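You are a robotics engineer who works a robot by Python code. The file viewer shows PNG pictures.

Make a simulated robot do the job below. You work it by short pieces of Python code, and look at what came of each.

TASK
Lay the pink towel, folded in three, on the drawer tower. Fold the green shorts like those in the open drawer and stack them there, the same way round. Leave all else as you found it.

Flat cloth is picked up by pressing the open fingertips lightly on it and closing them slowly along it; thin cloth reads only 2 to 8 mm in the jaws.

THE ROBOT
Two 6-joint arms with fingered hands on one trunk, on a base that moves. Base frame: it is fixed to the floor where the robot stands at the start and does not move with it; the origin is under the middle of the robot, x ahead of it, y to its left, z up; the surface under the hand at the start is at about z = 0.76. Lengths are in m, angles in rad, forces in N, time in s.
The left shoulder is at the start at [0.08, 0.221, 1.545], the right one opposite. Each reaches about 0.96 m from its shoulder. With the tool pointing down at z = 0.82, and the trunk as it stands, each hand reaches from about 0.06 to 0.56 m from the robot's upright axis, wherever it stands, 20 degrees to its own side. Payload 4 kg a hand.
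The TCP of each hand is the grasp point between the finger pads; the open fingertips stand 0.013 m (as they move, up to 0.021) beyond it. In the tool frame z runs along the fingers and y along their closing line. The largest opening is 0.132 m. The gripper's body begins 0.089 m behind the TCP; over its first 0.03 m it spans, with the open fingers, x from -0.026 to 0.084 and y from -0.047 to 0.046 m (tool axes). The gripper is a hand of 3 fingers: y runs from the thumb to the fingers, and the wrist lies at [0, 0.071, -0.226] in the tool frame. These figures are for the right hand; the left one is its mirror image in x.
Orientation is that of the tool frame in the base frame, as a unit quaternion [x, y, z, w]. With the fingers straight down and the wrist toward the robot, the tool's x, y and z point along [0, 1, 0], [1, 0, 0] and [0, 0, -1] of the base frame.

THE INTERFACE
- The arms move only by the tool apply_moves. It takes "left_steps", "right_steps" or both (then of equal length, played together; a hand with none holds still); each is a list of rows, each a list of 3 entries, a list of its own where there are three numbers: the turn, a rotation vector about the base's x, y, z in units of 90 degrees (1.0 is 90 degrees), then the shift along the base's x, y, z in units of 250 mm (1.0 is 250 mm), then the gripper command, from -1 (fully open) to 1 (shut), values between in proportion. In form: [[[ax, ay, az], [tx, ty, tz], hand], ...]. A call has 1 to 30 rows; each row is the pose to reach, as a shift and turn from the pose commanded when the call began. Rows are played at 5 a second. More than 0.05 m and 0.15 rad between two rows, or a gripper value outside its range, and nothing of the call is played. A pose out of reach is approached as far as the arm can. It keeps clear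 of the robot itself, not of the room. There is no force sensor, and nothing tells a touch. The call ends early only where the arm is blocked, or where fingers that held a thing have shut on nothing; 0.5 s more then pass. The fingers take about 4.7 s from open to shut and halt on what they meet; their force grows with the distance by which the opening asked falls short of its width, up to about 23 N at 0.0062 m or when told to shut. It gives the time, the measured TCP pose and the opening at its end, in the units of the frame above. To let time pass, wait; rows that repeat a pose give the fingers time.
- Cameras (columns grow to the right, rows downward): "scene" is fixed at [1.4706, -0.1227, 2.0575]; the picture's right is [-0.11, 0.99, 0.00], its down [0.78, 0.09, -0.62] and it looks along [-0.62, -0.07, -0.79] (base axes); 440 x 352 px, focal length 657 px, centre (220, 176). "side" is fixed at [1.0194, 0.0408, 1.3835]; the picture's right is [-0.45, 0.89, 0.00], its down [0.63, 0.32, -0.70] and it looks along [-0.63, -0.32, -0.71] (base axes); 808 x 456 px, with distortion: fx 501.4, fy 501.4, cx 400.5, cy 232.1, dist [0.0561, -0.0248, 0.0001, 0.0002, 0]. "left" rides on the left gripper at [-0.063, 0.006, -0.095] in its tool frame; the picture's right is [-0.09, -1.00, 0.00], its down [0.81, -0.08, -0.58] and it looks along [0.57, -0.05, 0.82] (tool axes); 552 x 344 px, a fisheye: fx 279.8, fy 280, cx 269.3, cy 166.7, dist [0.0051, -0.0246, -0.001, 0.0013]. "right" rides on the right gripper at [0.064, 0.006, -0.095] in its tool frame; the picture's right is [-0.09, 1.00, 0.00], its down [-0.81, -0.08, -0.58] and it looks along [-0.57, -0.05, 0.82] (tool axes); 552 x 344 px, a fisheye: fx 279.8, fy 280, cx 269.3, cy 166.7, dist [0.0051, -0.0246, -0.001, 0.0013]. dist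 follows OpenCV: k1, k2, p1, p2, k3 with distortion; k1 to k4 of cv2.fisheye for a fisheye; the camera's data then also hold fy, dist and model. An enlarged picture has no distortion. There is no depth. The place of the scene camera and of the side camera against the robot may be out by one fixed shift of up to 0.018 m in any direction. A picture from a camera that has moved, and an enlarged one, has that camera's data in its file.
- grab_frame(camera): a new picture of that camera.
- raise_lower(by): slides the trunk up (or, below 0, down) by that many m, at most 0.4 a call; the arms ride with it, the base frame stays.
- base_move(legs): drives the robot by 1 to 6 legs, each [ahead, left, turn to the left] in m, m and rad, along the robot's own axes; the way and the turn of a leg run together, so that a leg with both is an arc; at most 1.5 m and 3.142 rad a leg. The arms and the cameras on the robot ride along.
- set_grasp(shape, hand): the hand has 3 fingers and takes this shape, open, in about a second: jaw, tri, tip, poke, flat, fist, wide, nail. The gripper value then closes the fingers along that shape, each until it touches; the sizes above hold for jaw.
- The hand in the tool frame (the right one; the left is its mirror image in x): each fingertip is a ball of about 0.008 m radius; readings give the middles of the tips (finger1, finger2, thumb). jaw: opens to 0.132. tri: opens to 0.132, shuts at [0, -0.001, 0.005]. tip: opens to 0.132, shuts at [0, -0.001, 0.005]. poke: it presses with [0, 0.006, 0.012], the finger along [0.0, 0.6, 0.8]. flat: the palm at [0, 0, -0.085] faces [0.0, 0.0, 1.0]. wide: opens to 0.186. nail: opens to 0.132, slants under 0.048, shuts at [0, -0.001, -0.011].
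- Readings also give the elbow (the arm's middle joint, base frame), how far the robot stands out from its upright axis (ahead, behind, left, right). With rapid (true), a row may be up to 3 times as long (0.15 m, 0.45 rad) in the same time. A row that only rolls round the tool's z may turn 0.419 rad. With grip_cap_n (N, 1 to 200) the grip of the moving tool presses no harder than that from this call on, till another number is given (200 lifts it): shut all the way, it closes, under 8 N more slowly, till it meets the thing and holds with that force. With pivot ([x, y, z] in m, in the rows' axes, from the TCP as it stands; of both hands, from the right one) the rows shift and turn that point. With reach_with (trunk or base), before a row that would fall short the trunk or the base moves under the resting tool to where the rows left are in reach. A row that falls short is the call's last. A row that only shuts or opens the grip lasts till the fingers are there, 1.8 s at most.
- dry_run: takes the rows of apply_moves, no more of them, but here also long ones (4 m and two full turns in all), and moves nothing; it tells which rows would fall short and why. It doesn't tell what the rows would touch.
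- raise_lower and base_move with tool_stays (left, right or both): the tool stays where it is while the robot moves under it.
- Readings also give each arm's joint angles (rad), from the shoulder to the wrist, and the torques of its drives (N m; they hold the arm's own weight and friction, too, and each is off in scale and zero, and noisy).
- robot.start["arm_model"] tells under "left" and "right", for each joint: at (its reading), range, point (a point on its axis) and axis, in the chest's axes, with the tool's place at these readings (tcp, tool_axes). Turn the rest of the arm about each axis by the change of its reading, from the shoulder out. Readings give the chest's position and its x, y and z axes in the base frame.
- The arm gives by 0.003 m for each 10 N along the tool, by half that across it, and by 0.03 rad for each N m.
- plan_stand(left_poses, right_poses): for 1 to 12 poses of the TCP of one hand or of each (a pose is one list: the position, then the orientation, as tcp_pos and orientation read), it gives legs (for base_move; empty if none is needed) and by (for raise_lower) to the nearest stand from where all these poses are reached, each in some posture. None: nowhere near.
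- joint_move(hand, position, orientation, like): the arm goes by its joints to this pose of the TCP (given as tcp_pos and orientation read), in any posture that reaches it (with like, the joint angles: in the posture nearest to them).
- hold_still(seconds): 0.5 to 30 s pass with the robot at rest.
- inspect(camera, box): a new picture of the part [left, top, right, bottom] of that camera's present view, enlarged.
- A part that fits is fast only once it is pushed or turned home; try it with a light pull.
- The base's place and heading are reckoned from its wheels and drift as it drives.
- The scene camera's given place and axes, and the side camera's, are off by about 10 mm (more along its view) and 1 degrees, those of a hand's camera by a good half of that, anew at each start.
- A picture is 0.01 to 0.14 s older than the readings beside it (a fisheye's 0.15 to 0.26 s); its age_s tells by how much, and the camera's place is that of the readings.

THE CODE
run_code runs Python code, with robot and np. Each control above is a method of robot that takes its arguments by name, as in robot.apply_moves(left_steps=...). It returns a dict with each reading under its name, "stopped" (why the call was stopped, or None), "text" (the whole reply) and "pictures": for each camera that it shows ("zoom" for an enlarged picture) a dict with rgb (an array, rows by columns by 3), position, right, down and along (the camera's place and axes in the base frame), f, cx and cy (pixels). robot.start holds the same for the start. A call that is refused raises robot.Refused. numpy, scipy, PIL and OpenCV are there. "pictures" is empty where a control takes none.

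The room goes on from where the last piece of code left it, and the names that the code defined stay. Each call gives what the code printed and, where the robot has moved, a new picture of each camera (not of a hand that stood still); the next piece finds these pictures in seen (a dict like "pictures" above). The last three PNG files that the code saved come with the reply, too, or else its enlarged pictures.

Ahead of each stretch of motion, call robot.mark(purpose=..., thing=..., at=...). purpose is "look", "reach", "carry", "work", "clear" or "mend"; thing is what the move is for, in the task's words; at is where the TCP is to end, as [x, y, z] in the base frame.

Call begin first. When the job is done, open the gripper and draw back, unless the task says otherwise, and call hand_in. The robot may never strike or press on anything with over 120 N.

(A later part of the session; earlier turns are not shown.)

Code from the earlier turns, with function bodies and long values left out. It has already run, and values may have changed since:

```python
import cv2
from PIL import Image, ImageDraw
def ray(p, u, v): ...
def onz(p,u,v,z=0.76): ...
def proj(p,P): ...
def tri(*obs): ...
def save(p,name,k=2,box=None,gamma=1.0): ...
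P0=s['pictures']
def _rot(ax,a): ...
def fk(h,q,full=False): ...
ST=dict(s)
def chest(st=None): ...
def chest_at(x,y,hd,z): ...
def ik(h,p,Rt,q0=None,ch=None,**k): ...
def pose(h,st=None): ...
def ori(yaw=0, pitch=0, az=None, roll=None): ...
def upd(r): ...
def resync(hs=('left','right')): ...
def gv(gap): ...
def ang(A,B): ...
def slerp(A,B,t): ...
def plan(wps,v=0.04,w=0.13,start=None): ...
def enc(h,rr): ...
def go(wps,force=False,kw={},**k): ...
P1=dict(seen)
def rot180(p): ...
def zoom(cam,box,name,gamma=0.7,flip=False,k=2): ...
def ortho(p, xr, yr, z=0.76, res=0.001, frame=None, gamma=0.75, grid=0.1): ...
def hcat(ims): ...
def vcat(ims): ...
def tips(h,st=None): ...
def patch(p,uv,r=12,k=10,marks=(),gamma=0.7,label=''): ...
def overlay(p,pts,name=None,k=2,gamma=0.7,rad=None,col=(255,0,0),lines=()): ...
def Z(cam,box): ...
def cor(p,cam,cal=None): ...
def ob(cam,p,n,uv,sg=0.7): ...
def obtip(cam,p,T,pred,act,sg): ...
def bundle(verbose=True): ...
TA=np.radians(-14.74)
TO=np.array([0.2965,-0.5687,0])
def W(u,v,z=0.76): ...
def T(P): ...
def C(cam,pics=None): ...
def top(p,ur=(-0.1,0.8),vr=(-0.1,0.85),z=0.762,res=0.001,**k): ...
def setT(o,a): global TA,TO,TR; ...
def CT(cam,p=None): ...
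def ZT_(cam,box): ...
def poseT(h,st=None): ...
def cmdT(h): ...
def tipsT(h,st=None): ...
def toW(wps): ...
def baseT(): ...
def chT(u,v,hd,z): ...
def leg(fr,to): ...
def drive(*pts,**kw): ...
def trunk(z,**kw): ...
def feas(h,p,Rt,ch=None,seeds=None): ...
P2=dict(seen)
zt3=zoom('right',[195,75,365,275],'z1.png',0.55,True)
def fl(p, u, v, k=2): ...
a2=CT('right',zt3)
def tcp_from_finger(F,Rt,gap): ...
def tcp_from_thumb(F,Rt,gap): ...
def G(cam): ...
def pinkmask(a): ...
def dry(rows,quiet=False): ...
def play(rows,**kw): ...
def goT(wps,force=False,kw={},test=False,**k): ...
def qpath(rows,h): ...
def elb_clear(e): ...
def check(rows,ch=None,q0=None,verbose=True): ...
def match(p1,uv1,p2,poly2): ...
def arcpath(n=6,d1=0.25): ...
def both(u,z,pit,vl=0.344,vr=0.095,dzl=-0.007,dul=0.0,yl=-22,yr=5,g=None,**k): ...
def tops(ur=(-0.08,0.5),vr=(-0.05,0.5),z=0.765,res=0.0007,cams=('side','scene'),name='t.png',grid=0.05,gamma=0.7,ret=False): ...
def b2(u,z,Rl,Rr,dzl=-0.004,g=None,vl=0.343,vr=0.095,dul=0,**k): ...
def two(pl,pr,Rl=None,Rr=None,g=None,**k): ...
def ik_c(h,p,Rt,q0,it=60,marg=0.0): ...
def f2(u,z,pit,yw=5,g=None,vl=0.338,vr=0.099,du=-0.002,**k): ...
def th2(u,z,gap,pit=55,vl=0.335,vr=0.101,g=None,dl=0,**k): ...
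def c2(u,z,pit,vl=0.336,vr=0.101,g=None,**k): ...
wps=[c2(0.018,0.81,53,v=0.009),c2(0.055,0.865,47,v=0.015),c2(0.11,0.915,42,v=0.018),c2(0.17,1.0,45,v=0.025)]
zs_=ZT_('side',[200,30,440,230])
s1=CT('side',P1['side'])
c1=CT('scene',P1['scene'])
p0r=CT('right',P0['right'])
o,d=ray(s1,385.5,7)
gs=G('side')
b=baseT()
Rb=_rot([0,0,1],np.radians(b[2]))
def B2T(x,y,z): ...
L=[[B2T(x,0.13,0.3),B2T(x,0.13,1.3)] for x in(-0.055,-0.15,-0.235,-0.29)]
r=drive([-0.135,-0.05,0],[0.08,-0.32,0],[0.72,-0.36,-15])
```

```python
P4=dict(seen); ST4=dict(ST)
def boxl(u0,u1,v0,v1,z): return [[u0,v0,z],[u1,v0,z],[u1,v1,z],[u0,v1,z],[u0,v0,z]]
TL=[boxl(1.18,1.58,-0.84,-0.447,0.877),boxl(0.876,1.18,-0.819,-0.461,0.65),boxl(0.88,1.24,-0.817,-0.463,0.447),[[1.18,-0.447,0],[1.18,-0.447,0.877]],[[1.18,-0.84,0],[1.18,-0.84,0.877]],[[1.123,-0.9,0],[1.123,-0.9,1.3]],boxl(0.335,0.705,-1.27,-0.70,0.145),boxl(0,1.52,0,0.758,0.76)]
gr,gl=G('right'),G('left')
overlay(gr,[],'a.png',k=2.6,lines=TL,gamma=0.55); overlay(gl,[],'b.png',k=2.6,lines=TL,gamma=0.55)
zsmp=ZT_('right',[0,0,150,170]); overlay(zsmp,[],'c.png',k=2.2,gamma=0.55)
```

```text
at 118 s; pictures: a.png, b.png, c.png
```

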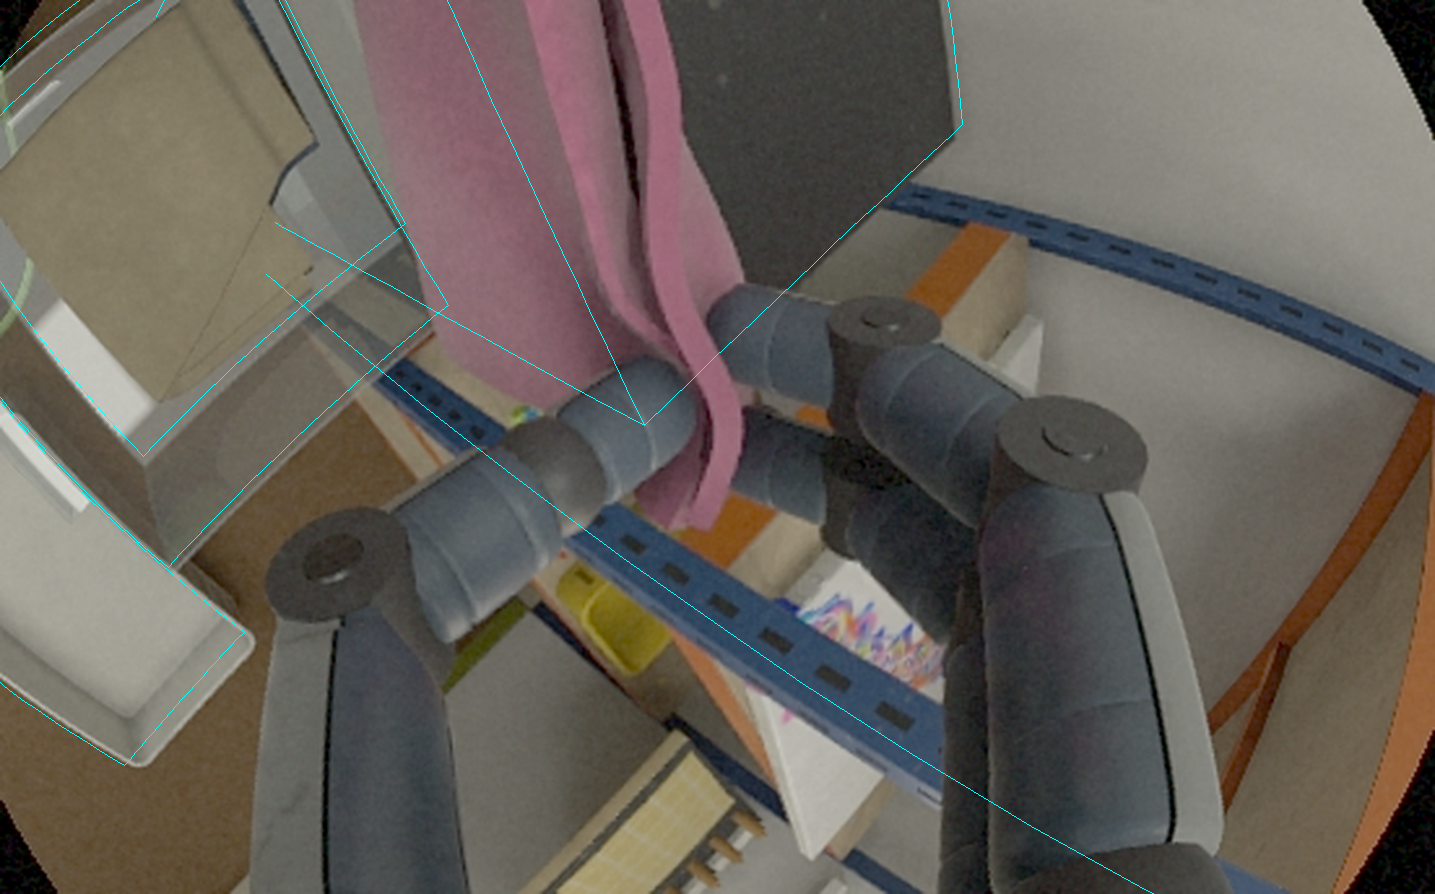

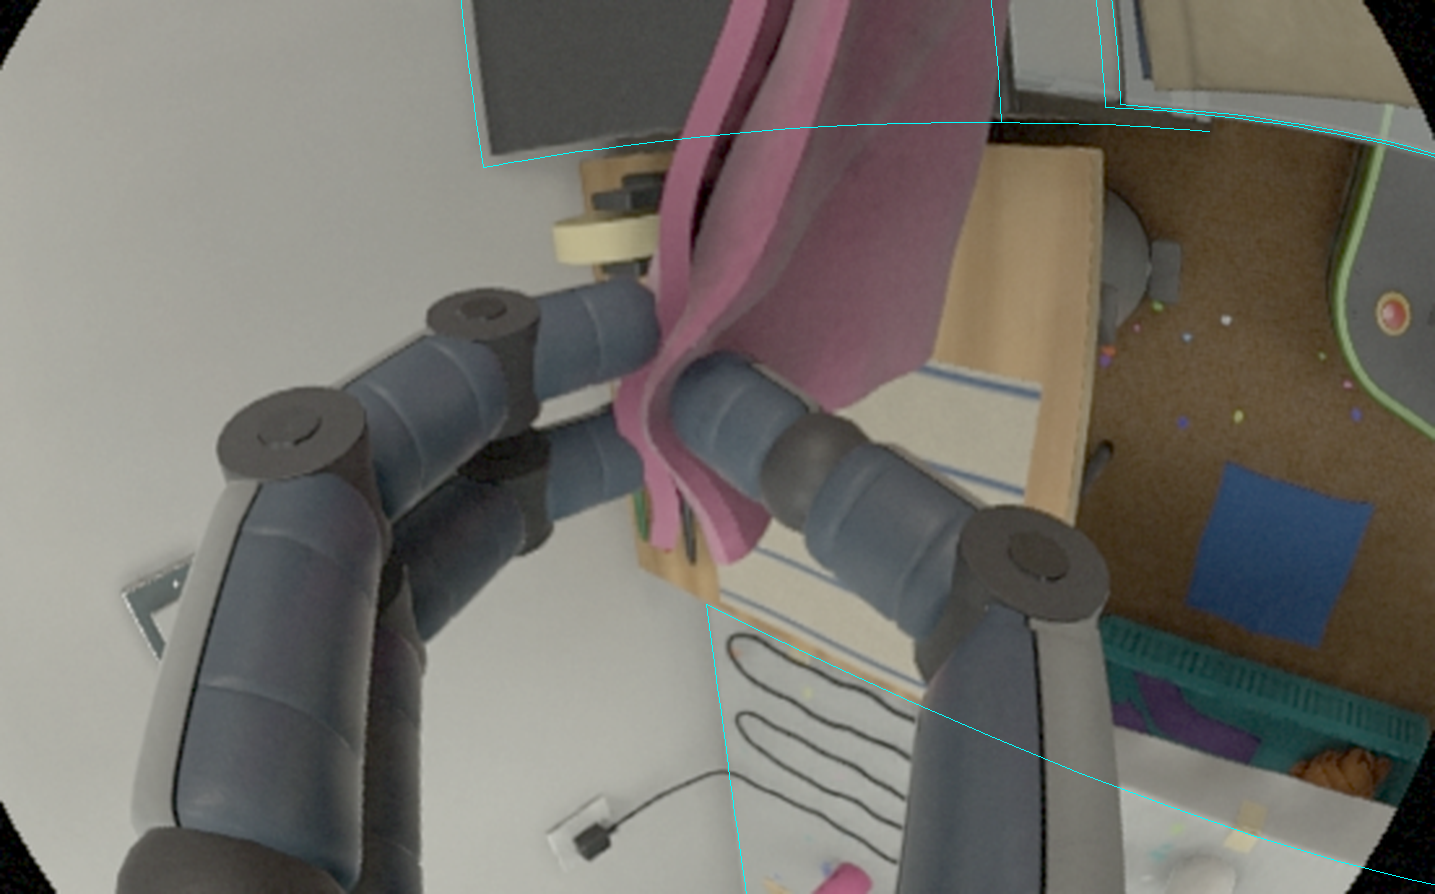

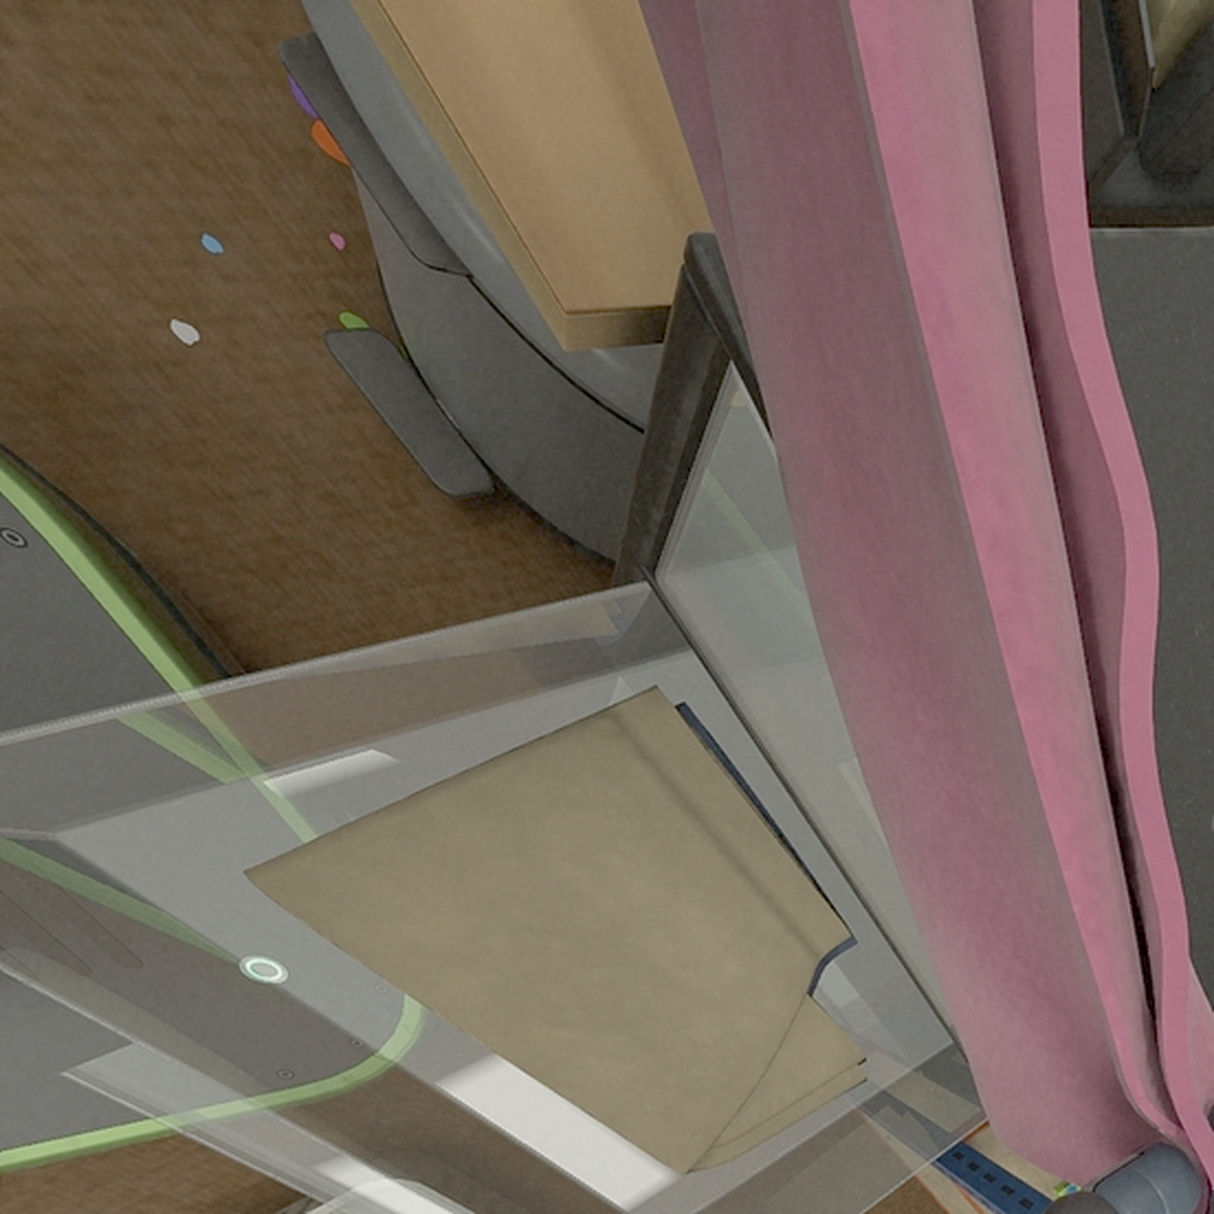

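```python
zs2=ZT_('right',[0,0,130,160]); zs3=ZT_('right',[55,60,135,160]); zs4=ZT_('left',[425,0,552,50])
ortho(zs2,(0.86,1.26),(-0.85,-0.44),0.467,0.00038,gamma=0.5,grid=0.05).save('a.png')
a=zs3['rgb'].astype(float); m=np.median(a.reshape(-1,3),0); b=np.clip((a-m)*4+128,0,255).astype(np.uint8)
Image.fromarray(b).resize((1104,1104),Image.LANCZOS).save('b.png')
ortho(zs4,(0.86,1.26),(-0.65,-0.40),0.467,0.00038,gamma=0.5,grid=0.05).save('c.png')
```

```text
at 118 s; pictures: a.png, b.png, c.png
```

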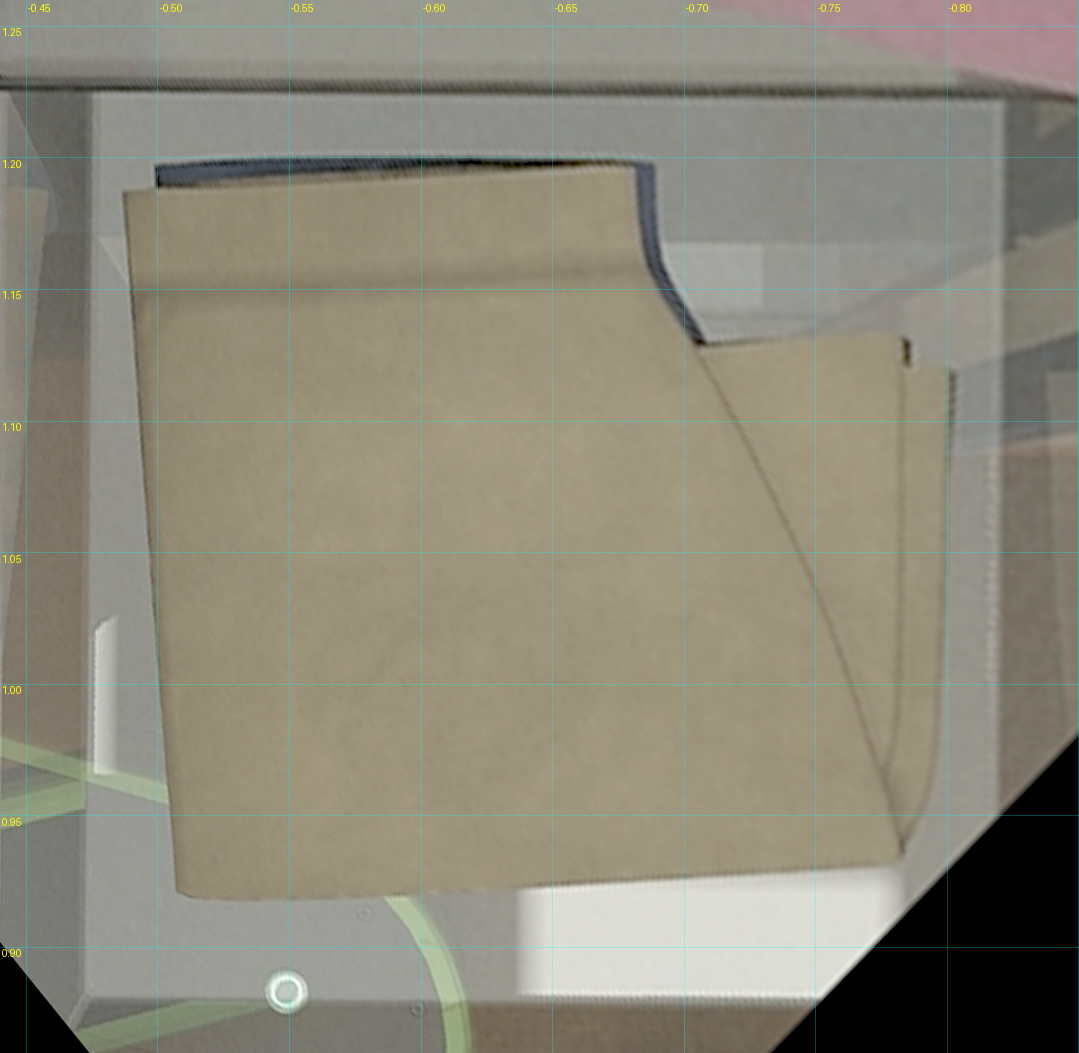

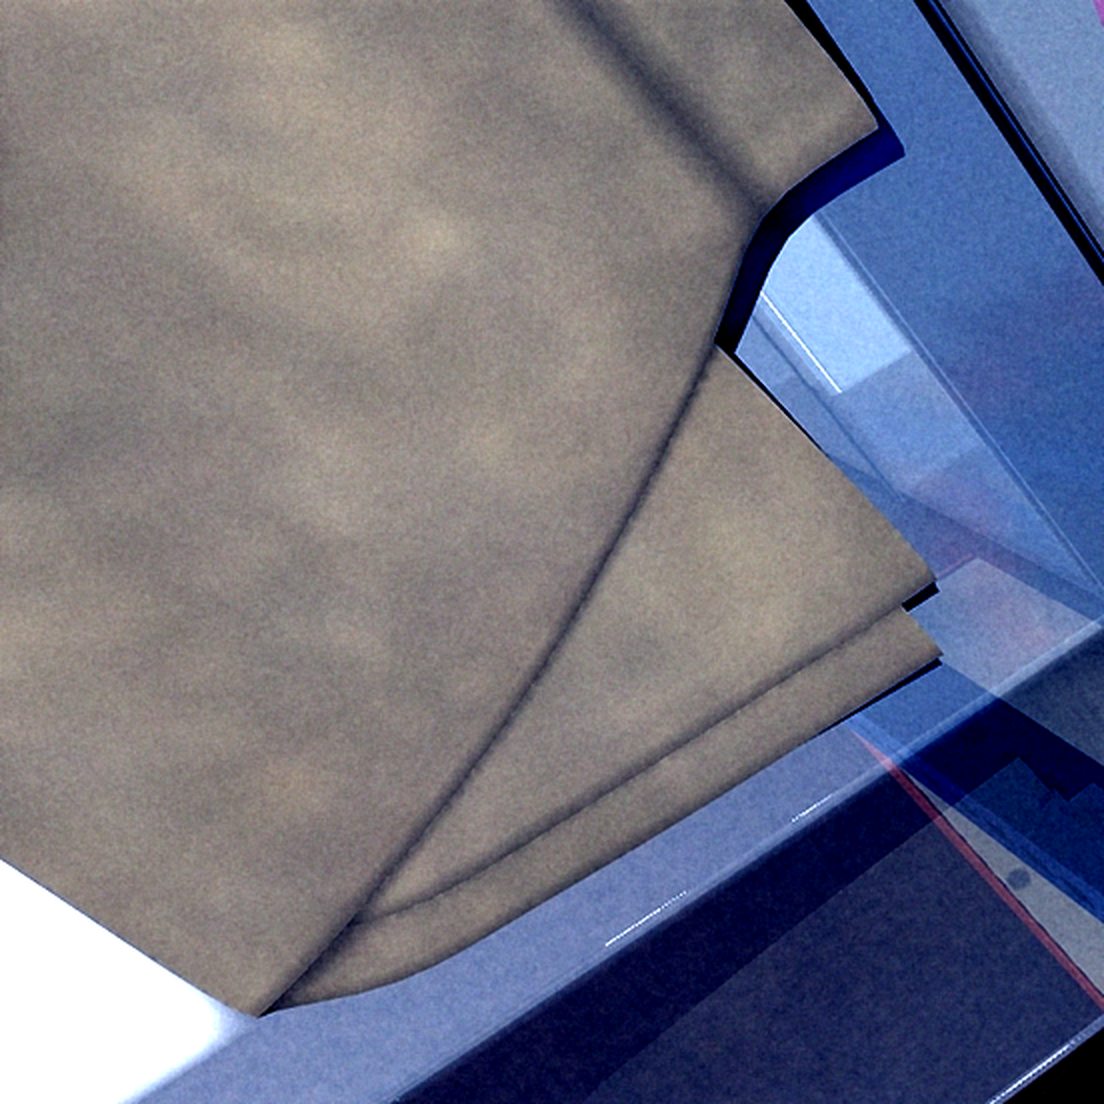

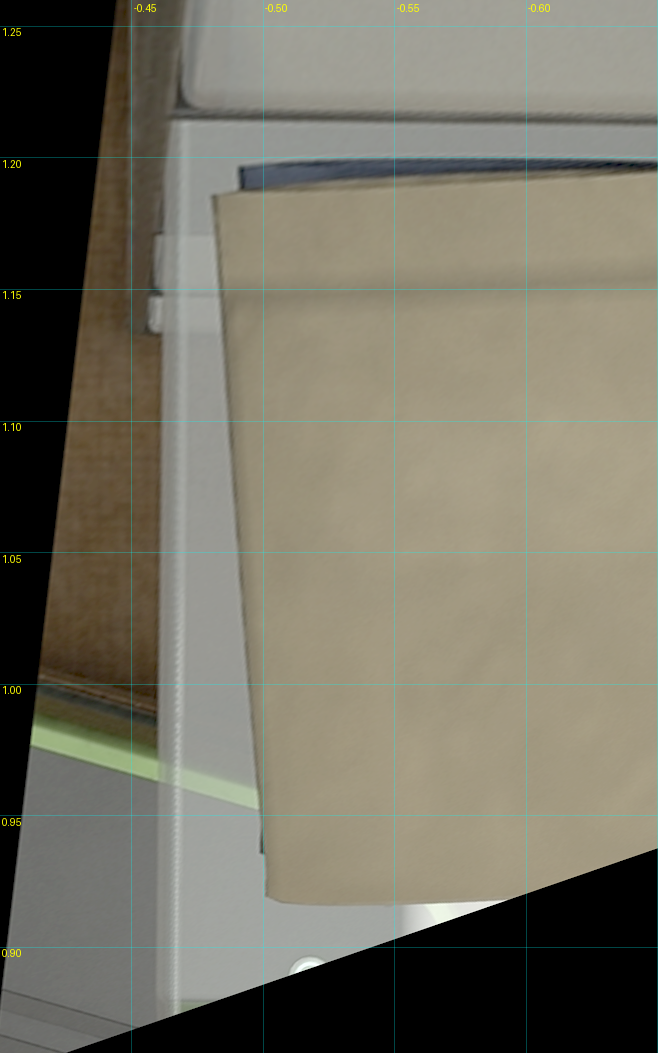

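```python
def t2(u,z,pit,vc=-0.643,g=None,yw=-4,**k): return two([u,vc+0.1177,z],[u,vc-0.1177,z],ori(yw,pit),ori(yw,pit),g,**k)
robot.mark(purpose='carry',thing='pink towel',at=W(1.30,-0.76,0.905).tolist())
wps=[t2(1.40,1.075,52,v=0.035),t2(1.445,1.05,54,v=0.018),t2(1.44,1.028,54,v=0.012),t2(1.405,1.005,52,v=0.014),t2(1.345,0.945,47,v=0.016),t2(1.303,0.907,44,v=0.013)]
r=goT(wps)
gr,gl=G('right'),G('left')
hcat([overlay(gl,[],k=1.6,lines=TL[:1],gamma=0.55),overlay(gr,[],k=1.6,lines=TL[:1],gamma=0.55)]).save('a.png')
```

```text
left 29 rows; bad [] 0 maxjump 0.12 margin 0.13 elbow 0.157 q [-0.51  0.31  0.    1.05 -0.05 -1.31  0.73]
right 29 rows; bad [] 0 maxjump 0.15 margin 0.16 elbow 0.134 q [ 0.04  0.32  0.    1.03  0.02 -1.29 -0.25]
left [ 1.303  -0.5251  0.9077] err [-0.      0.0002  0.0007] 0.005 gap 0.0102 t 125.2 tips(tool) [[-0.0117, 0.0085, 0.0035], [0.0122, 0.0084, 0.003], [0.0, -0.0079, 0.0011]]
right [ 1.3028 -0.7605  0.9073] err [-0.0002  0.0002  0.0003] 0.006 gap 0.0109 t 125.2 tips(tool) [[0.0124, 0.0094, 0.0027], [-0.0123, 0.0079, 0.0033], [-0.0002, -0.0101, 0.0025]]
at 125 s; pictures: scene, right, left, side, a.png
```

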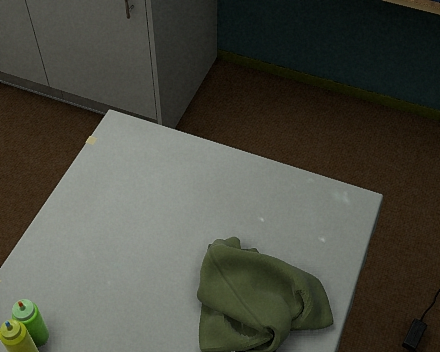

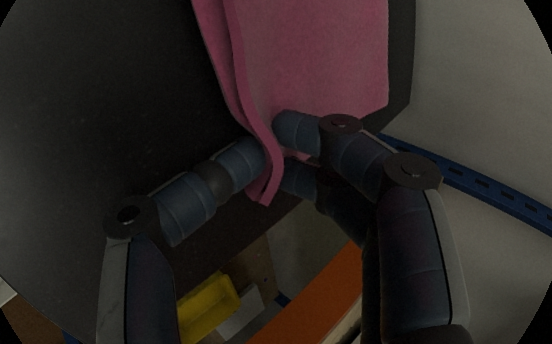

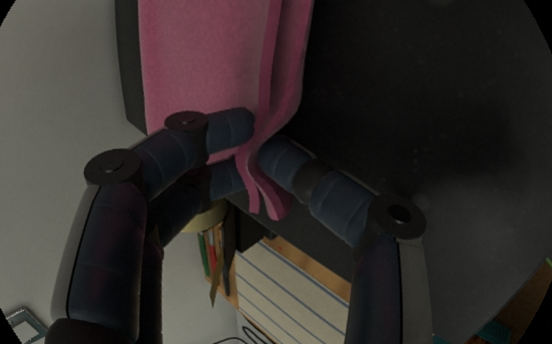

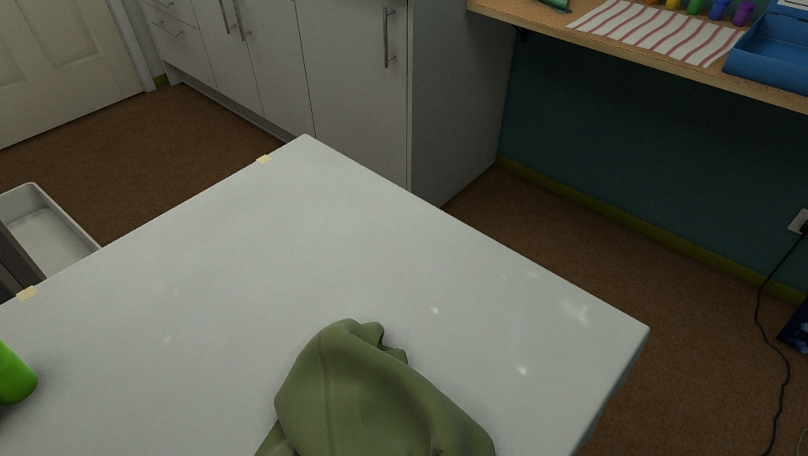

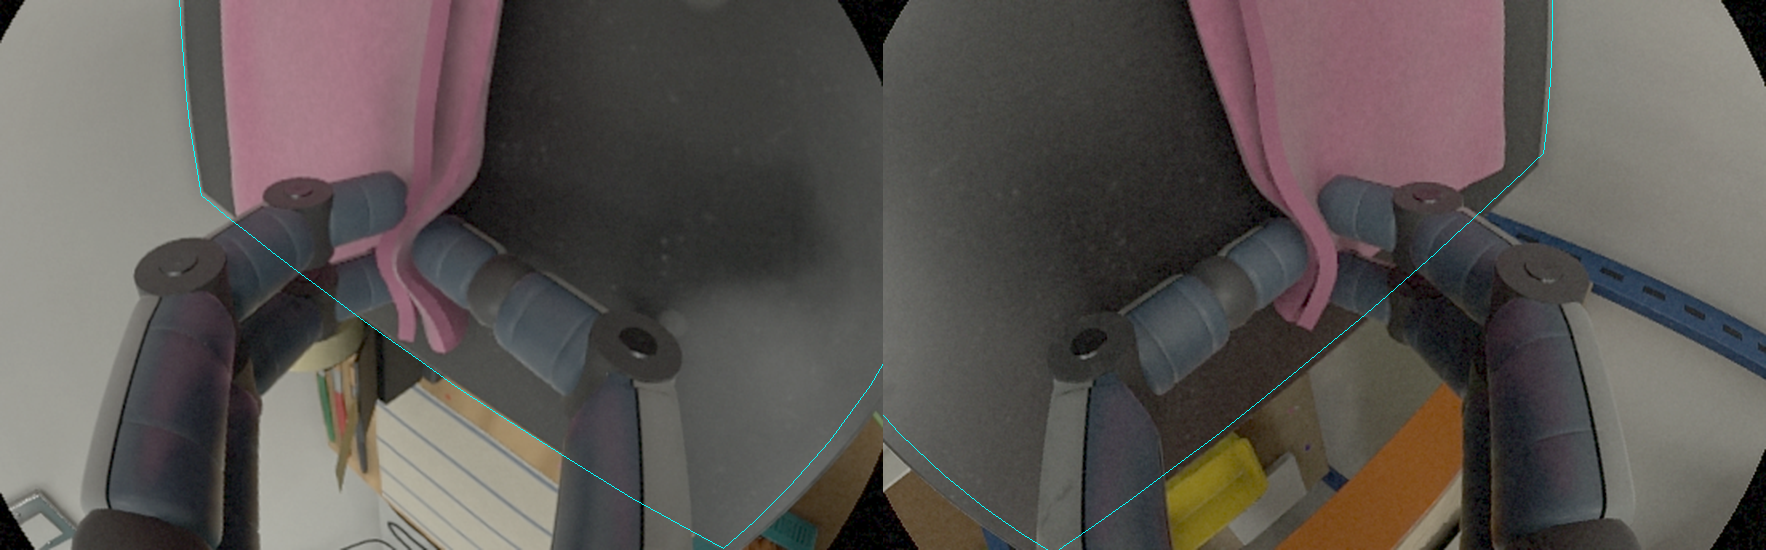

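```python
robot.mark(purpose='clear',thing='pink towel',at=W(1.16,-0.72,1.06).tolist())
wps=[t2(1.302,0.904,43,n=1),t2(1.305,0.911,43,g=gv(0.03),n=5),t2(1.27,0.915,43,g=gv(0.04),n=4),t2(1.235,0.96,42,v=0.025),
     two([1.19,-0.53,1.07],[1.16,-0.71,1.07],ori(-12,44),ori(-4,44),v=0.035)]
r=goT(wps)
gr,gl=G('right'),G('left')
hcat([ortho(gl,(1.12,1.62),(-0.88,-0.40),0.888,0.0007,gamma=0.55,grid=0.05),ortho(gr,(1.12,1.62),(-0.88,-0.40),0.888,0.0007,gamma=0.55,grid=0.05)]).save('a.png')
```

```text
left 18 rows; bad [] 0 maxjump 0.09 margin 0.14 elbow 0.19 q [-0.7   0.06  0.    1.86 -0.05 -1.87  0.75]
right 18 rows; bad [] 0 maxjump 0.13 margin 0.14 elbow 0.159 q [ 0.03 -0.12  0.    2.05  0.02 -1.87 -0.23]
left [ 1.1897 -0.5293  1.0702] err [-0.0003  0.0007  0.0002] 0.004 gap 0.0399 t 129.8 tips(tool) [[-0.012, 0.0283, 0.0049], [0.012, 0.0277, 0.0049], [0.0004, -0.0293, 0.0039]]
right [ 1.1592 -0.7101  1.0707] err [-0.0008 -0.0001  0.0007] 0.002 gap 0.0399 t 129.8 tips(tool) [[0.0122, 0.0277, 0.005], [-0.0122, 0.0286, 0.0054], [0.0005, -0.0293, 0.0036]]
at 130 s; pictures: scene, right, left, side, a.png
```

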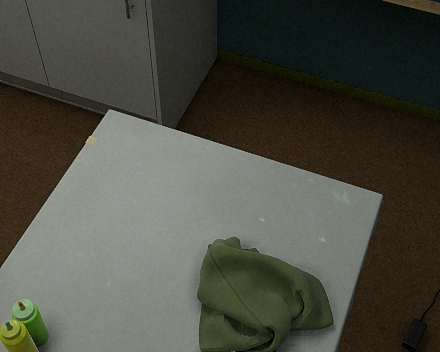

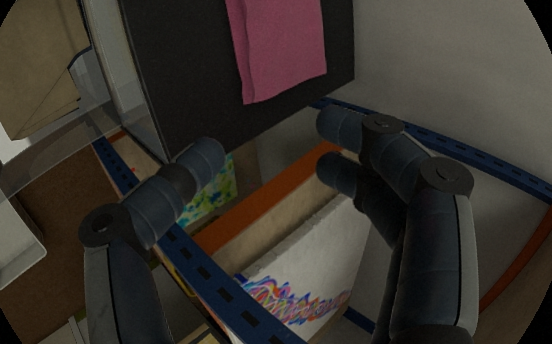

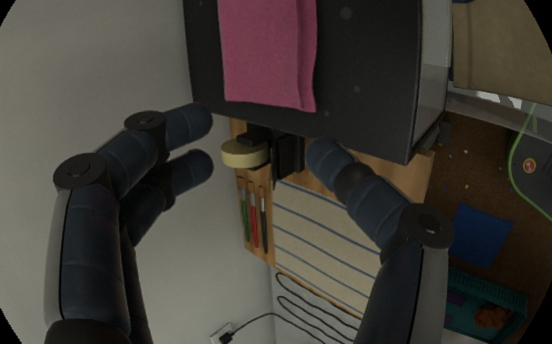

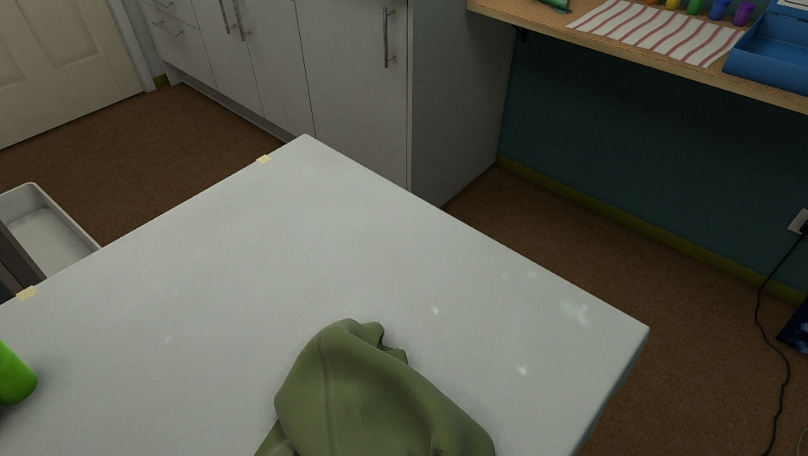

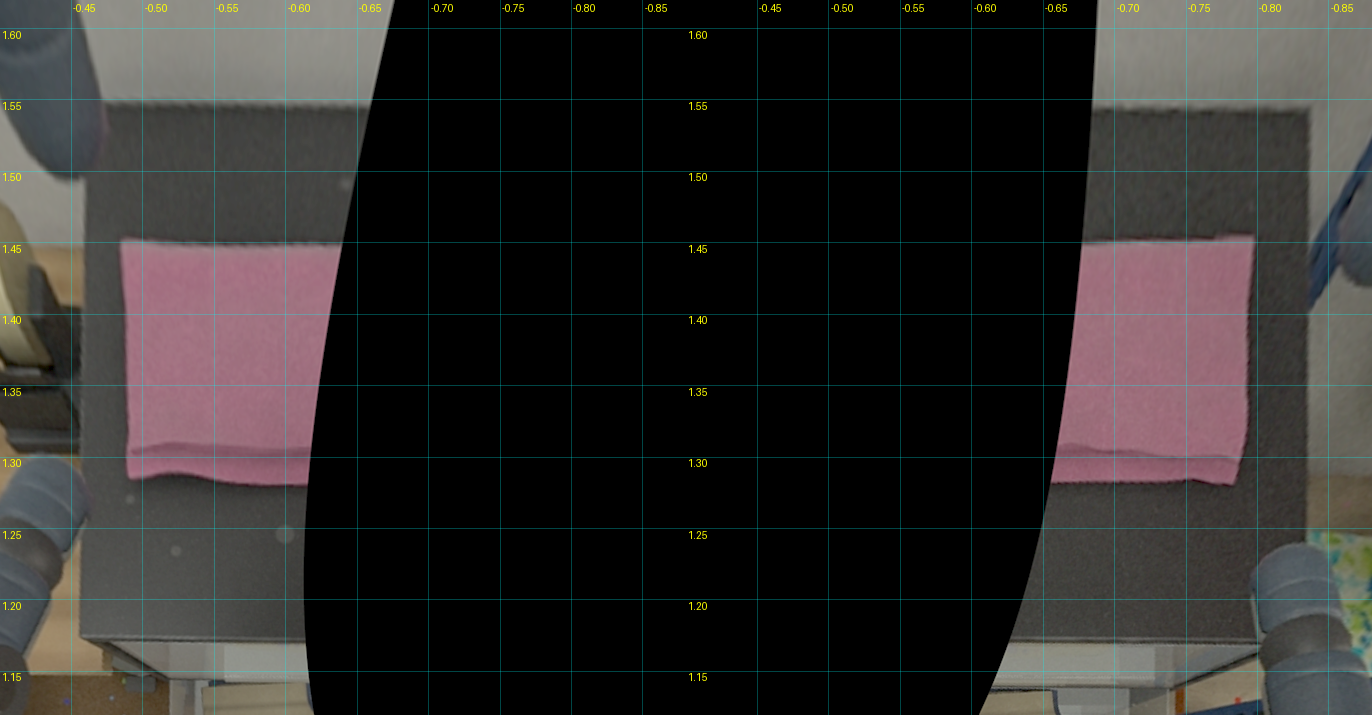

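```python
P5=dict(seen); ST5=dict(ST)
zd1=ZT_('right',[0,0,150,170]); zd2=ZT_('left',[415,0,552,130])
hcat([ortho(zd2,(0.84,1.26),(-0.86,-0.42),0.467,0.0007,gamma=0.5,grid=0.05),ortho(zd1,(0.84,1.26),(-0.86,-0.42),0.467,0.0007,gamma=0.5,grid=0.05)]).save('a.png')
print('band corner L',tri((zd2,*proj(zd2,[1.187,-0.484,0.467])),(a2,*fl(zt3,400,642))))
zh=ZT_('scene',[188,228,340,352]); zh2=ZT_('side',[245,305,505,456])
def boost(im,g=2.2):
    a=np.array(im).astype(float); b=cv2.GaussianBlur(a,(0,0),25); return Image.fromarray(np.clip((a-b)*g+b*1.15,0,255).astype(np.uint8))
ims=[ortho(p,(0.22,0.68),(0.36,0.8),0.79,0.0007,gamma=0.55,grid=0.05) for p in (zh,zh2,CT('left',P1['left']),CT('right',P1['right']),CT('left',P0['left']),CT('left',P2['left']))]
vcat([hcat([boost(i) for i in ims[:3]]),hcat([boost(i) for i in ims[3:]])]).save('b.png')
boost(overlay(zh2,[],k=2,gamma=0.55)).save('c.png')
```

```text
band corner L (array([ 1.1872, -0.4827,  0.4751]), [0.0026, 0.0026])
at 130 s; pictures: a.png, b.png, c.png
```

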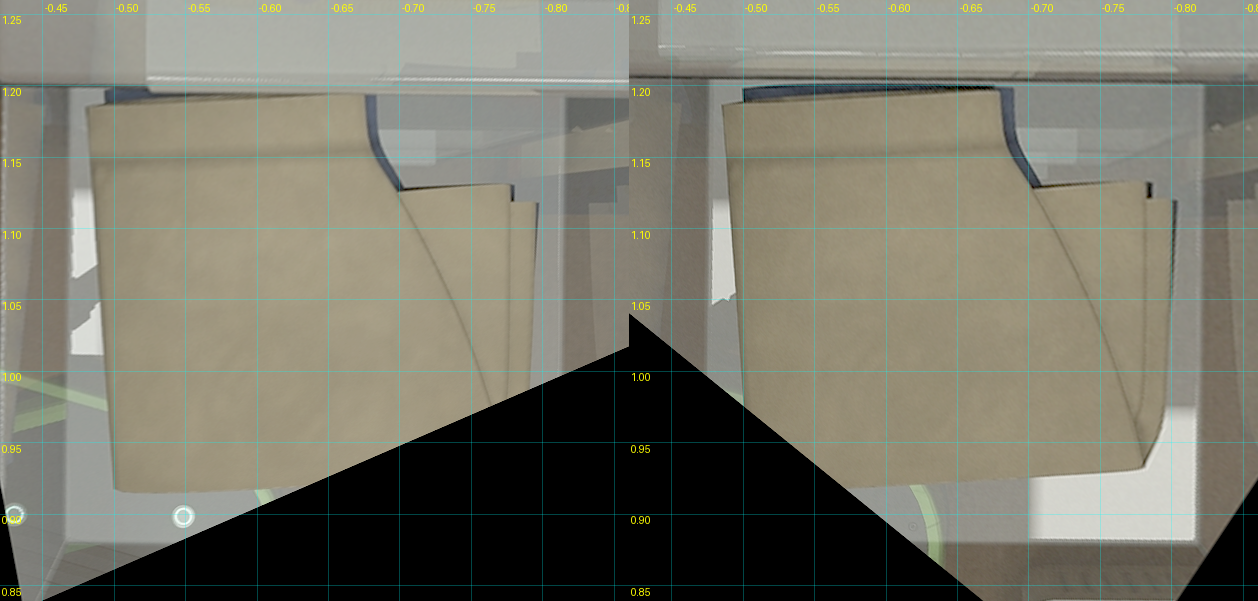

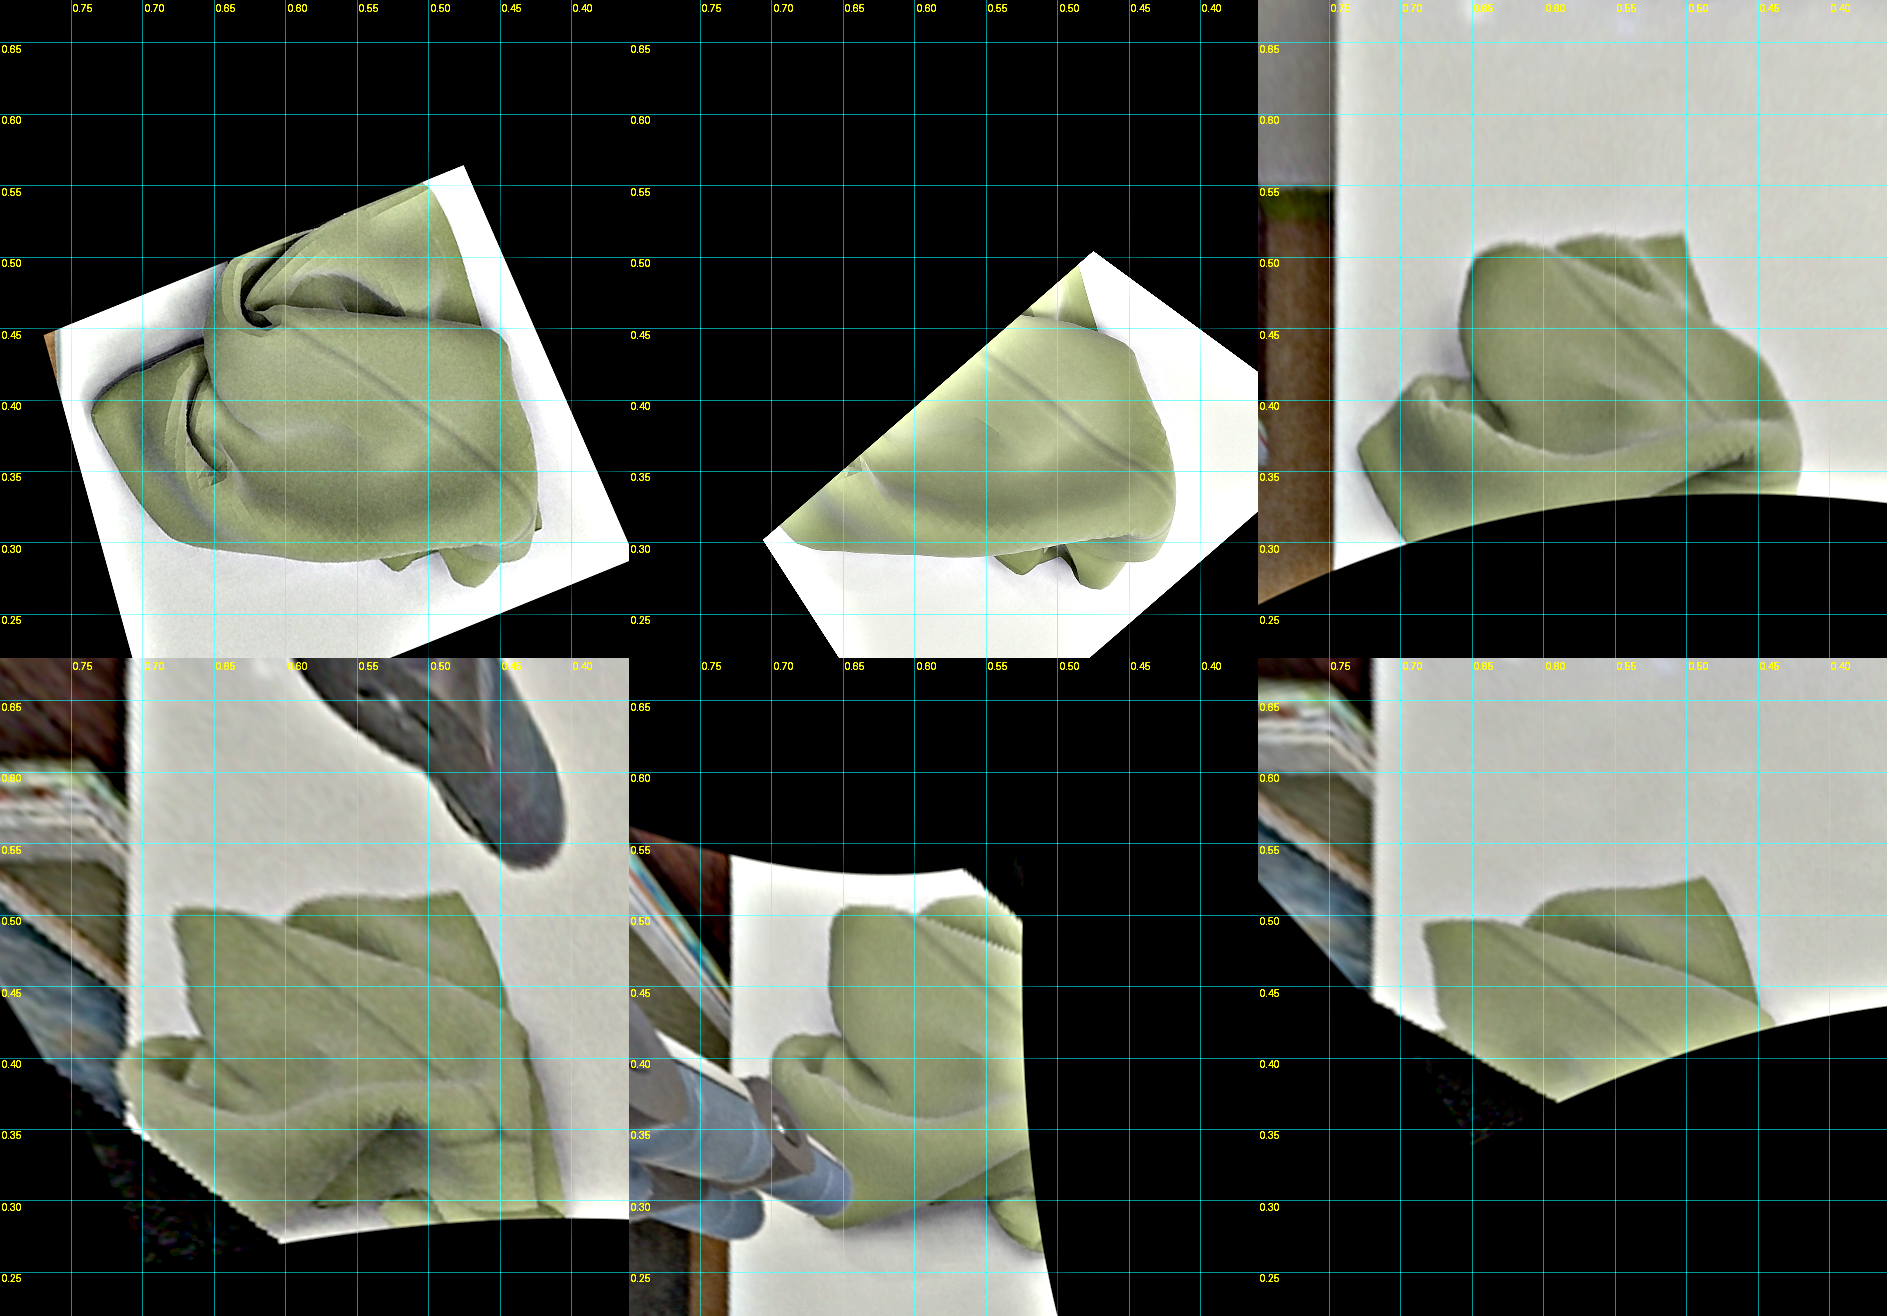

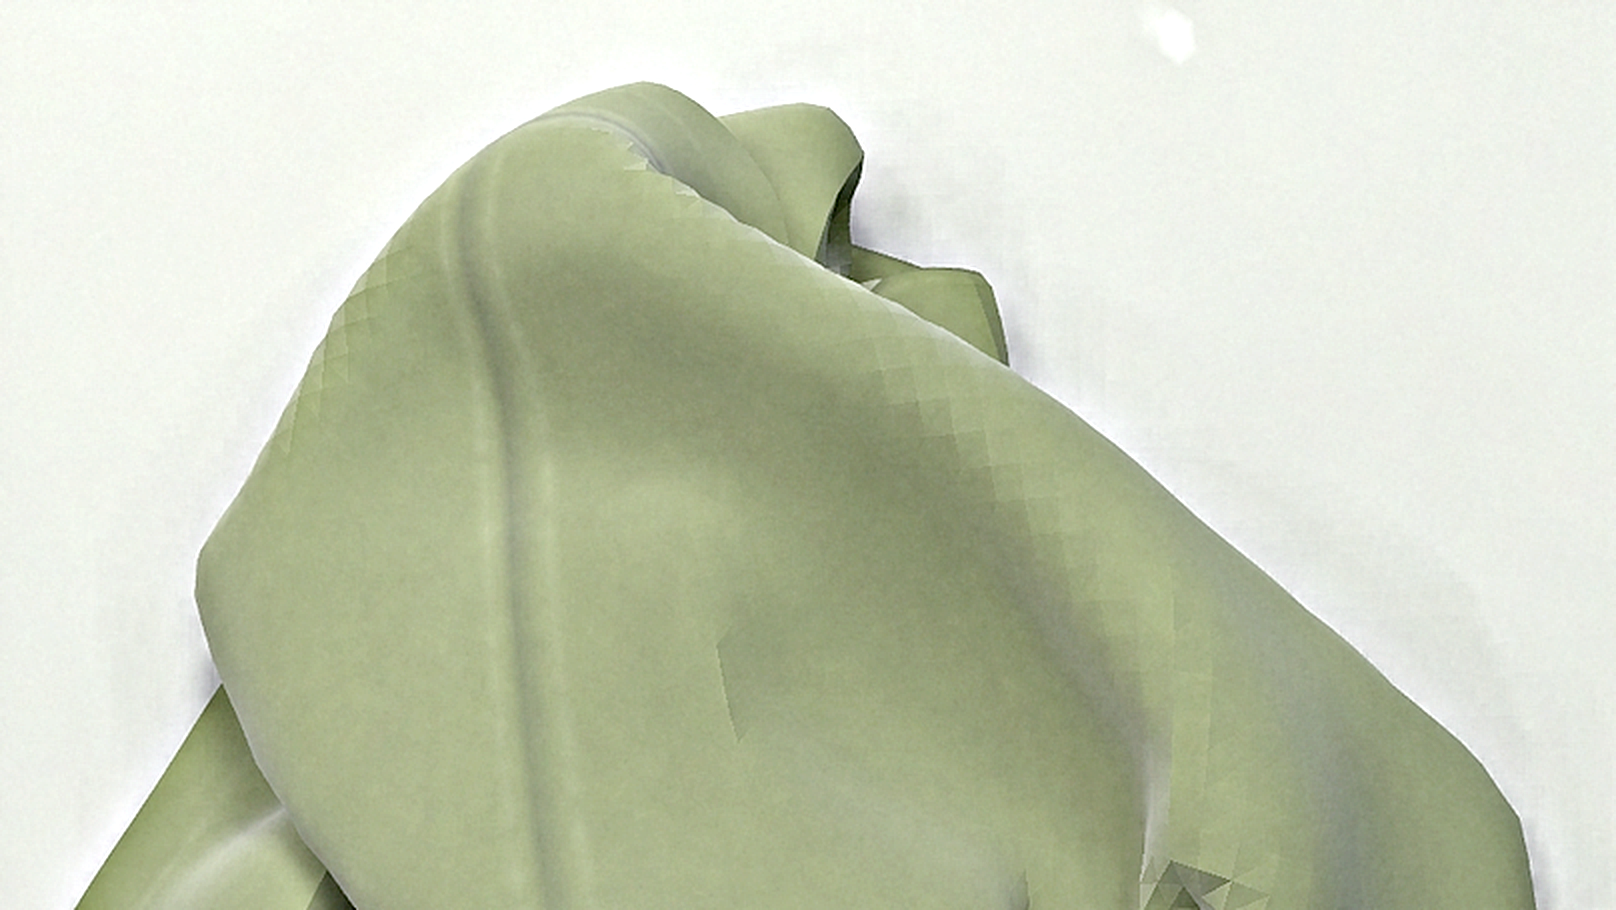

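```python
TOWER_T=(TO.copy(),TA)
robot.mark(purpose='reach',thing='green shorts',at=W(0.3,0.44,0.83).tolist())
r=drive([0.38,-0.215,90])
print(poseT('left')[0],poseT('right')[0])
gs,gc=G('side'),G('scene'); Tp=np.vstack([tipsT('left'),tipsT('right')])
def tipzoom(cam,h,half=38):
    g=gs if cam=='side' else gc; uv=proj(g,tipsT(h)).mean(0); H,Wd=g['rgb'].shape[:2]
    if not(0<uv[0]<Wd and 0<uv[1]<H): return None
    x0=np.clip(uv[0]-half,0,Wd-2*half); y0=np.clip(uv[1]-half,0,H-2*half); return ZT_(cam,[x0,y0,x0+2*half,y0+2*half])
zz={(c,h):tipzoom(c,h,60 if c=='side' else 36) for c in('side','scene') for h in('left','right')}
vcat([hcat([overlay(z,Tp,k=800/z['rgb'].shape[1],rad=0.008) for (c,h),z in zz.items() if z is not None and c==cc] or [Image.new('RGB',(8,8))]) for cc in('side','scene')]).save('a.png')
print([k for k,z in zz.items() if z is not None])
```

```text
base [ 0.3819 -0.2186 92.3758] stopped None t 134.5
[0.3857 0.2685 1.0703] [0.5665 0.2948 1.0706]
[('side', 'left'), ('scene', 'left'), ('scene', 'right')]
at 134 s; pictures: scene, right, left, side, a.png
```

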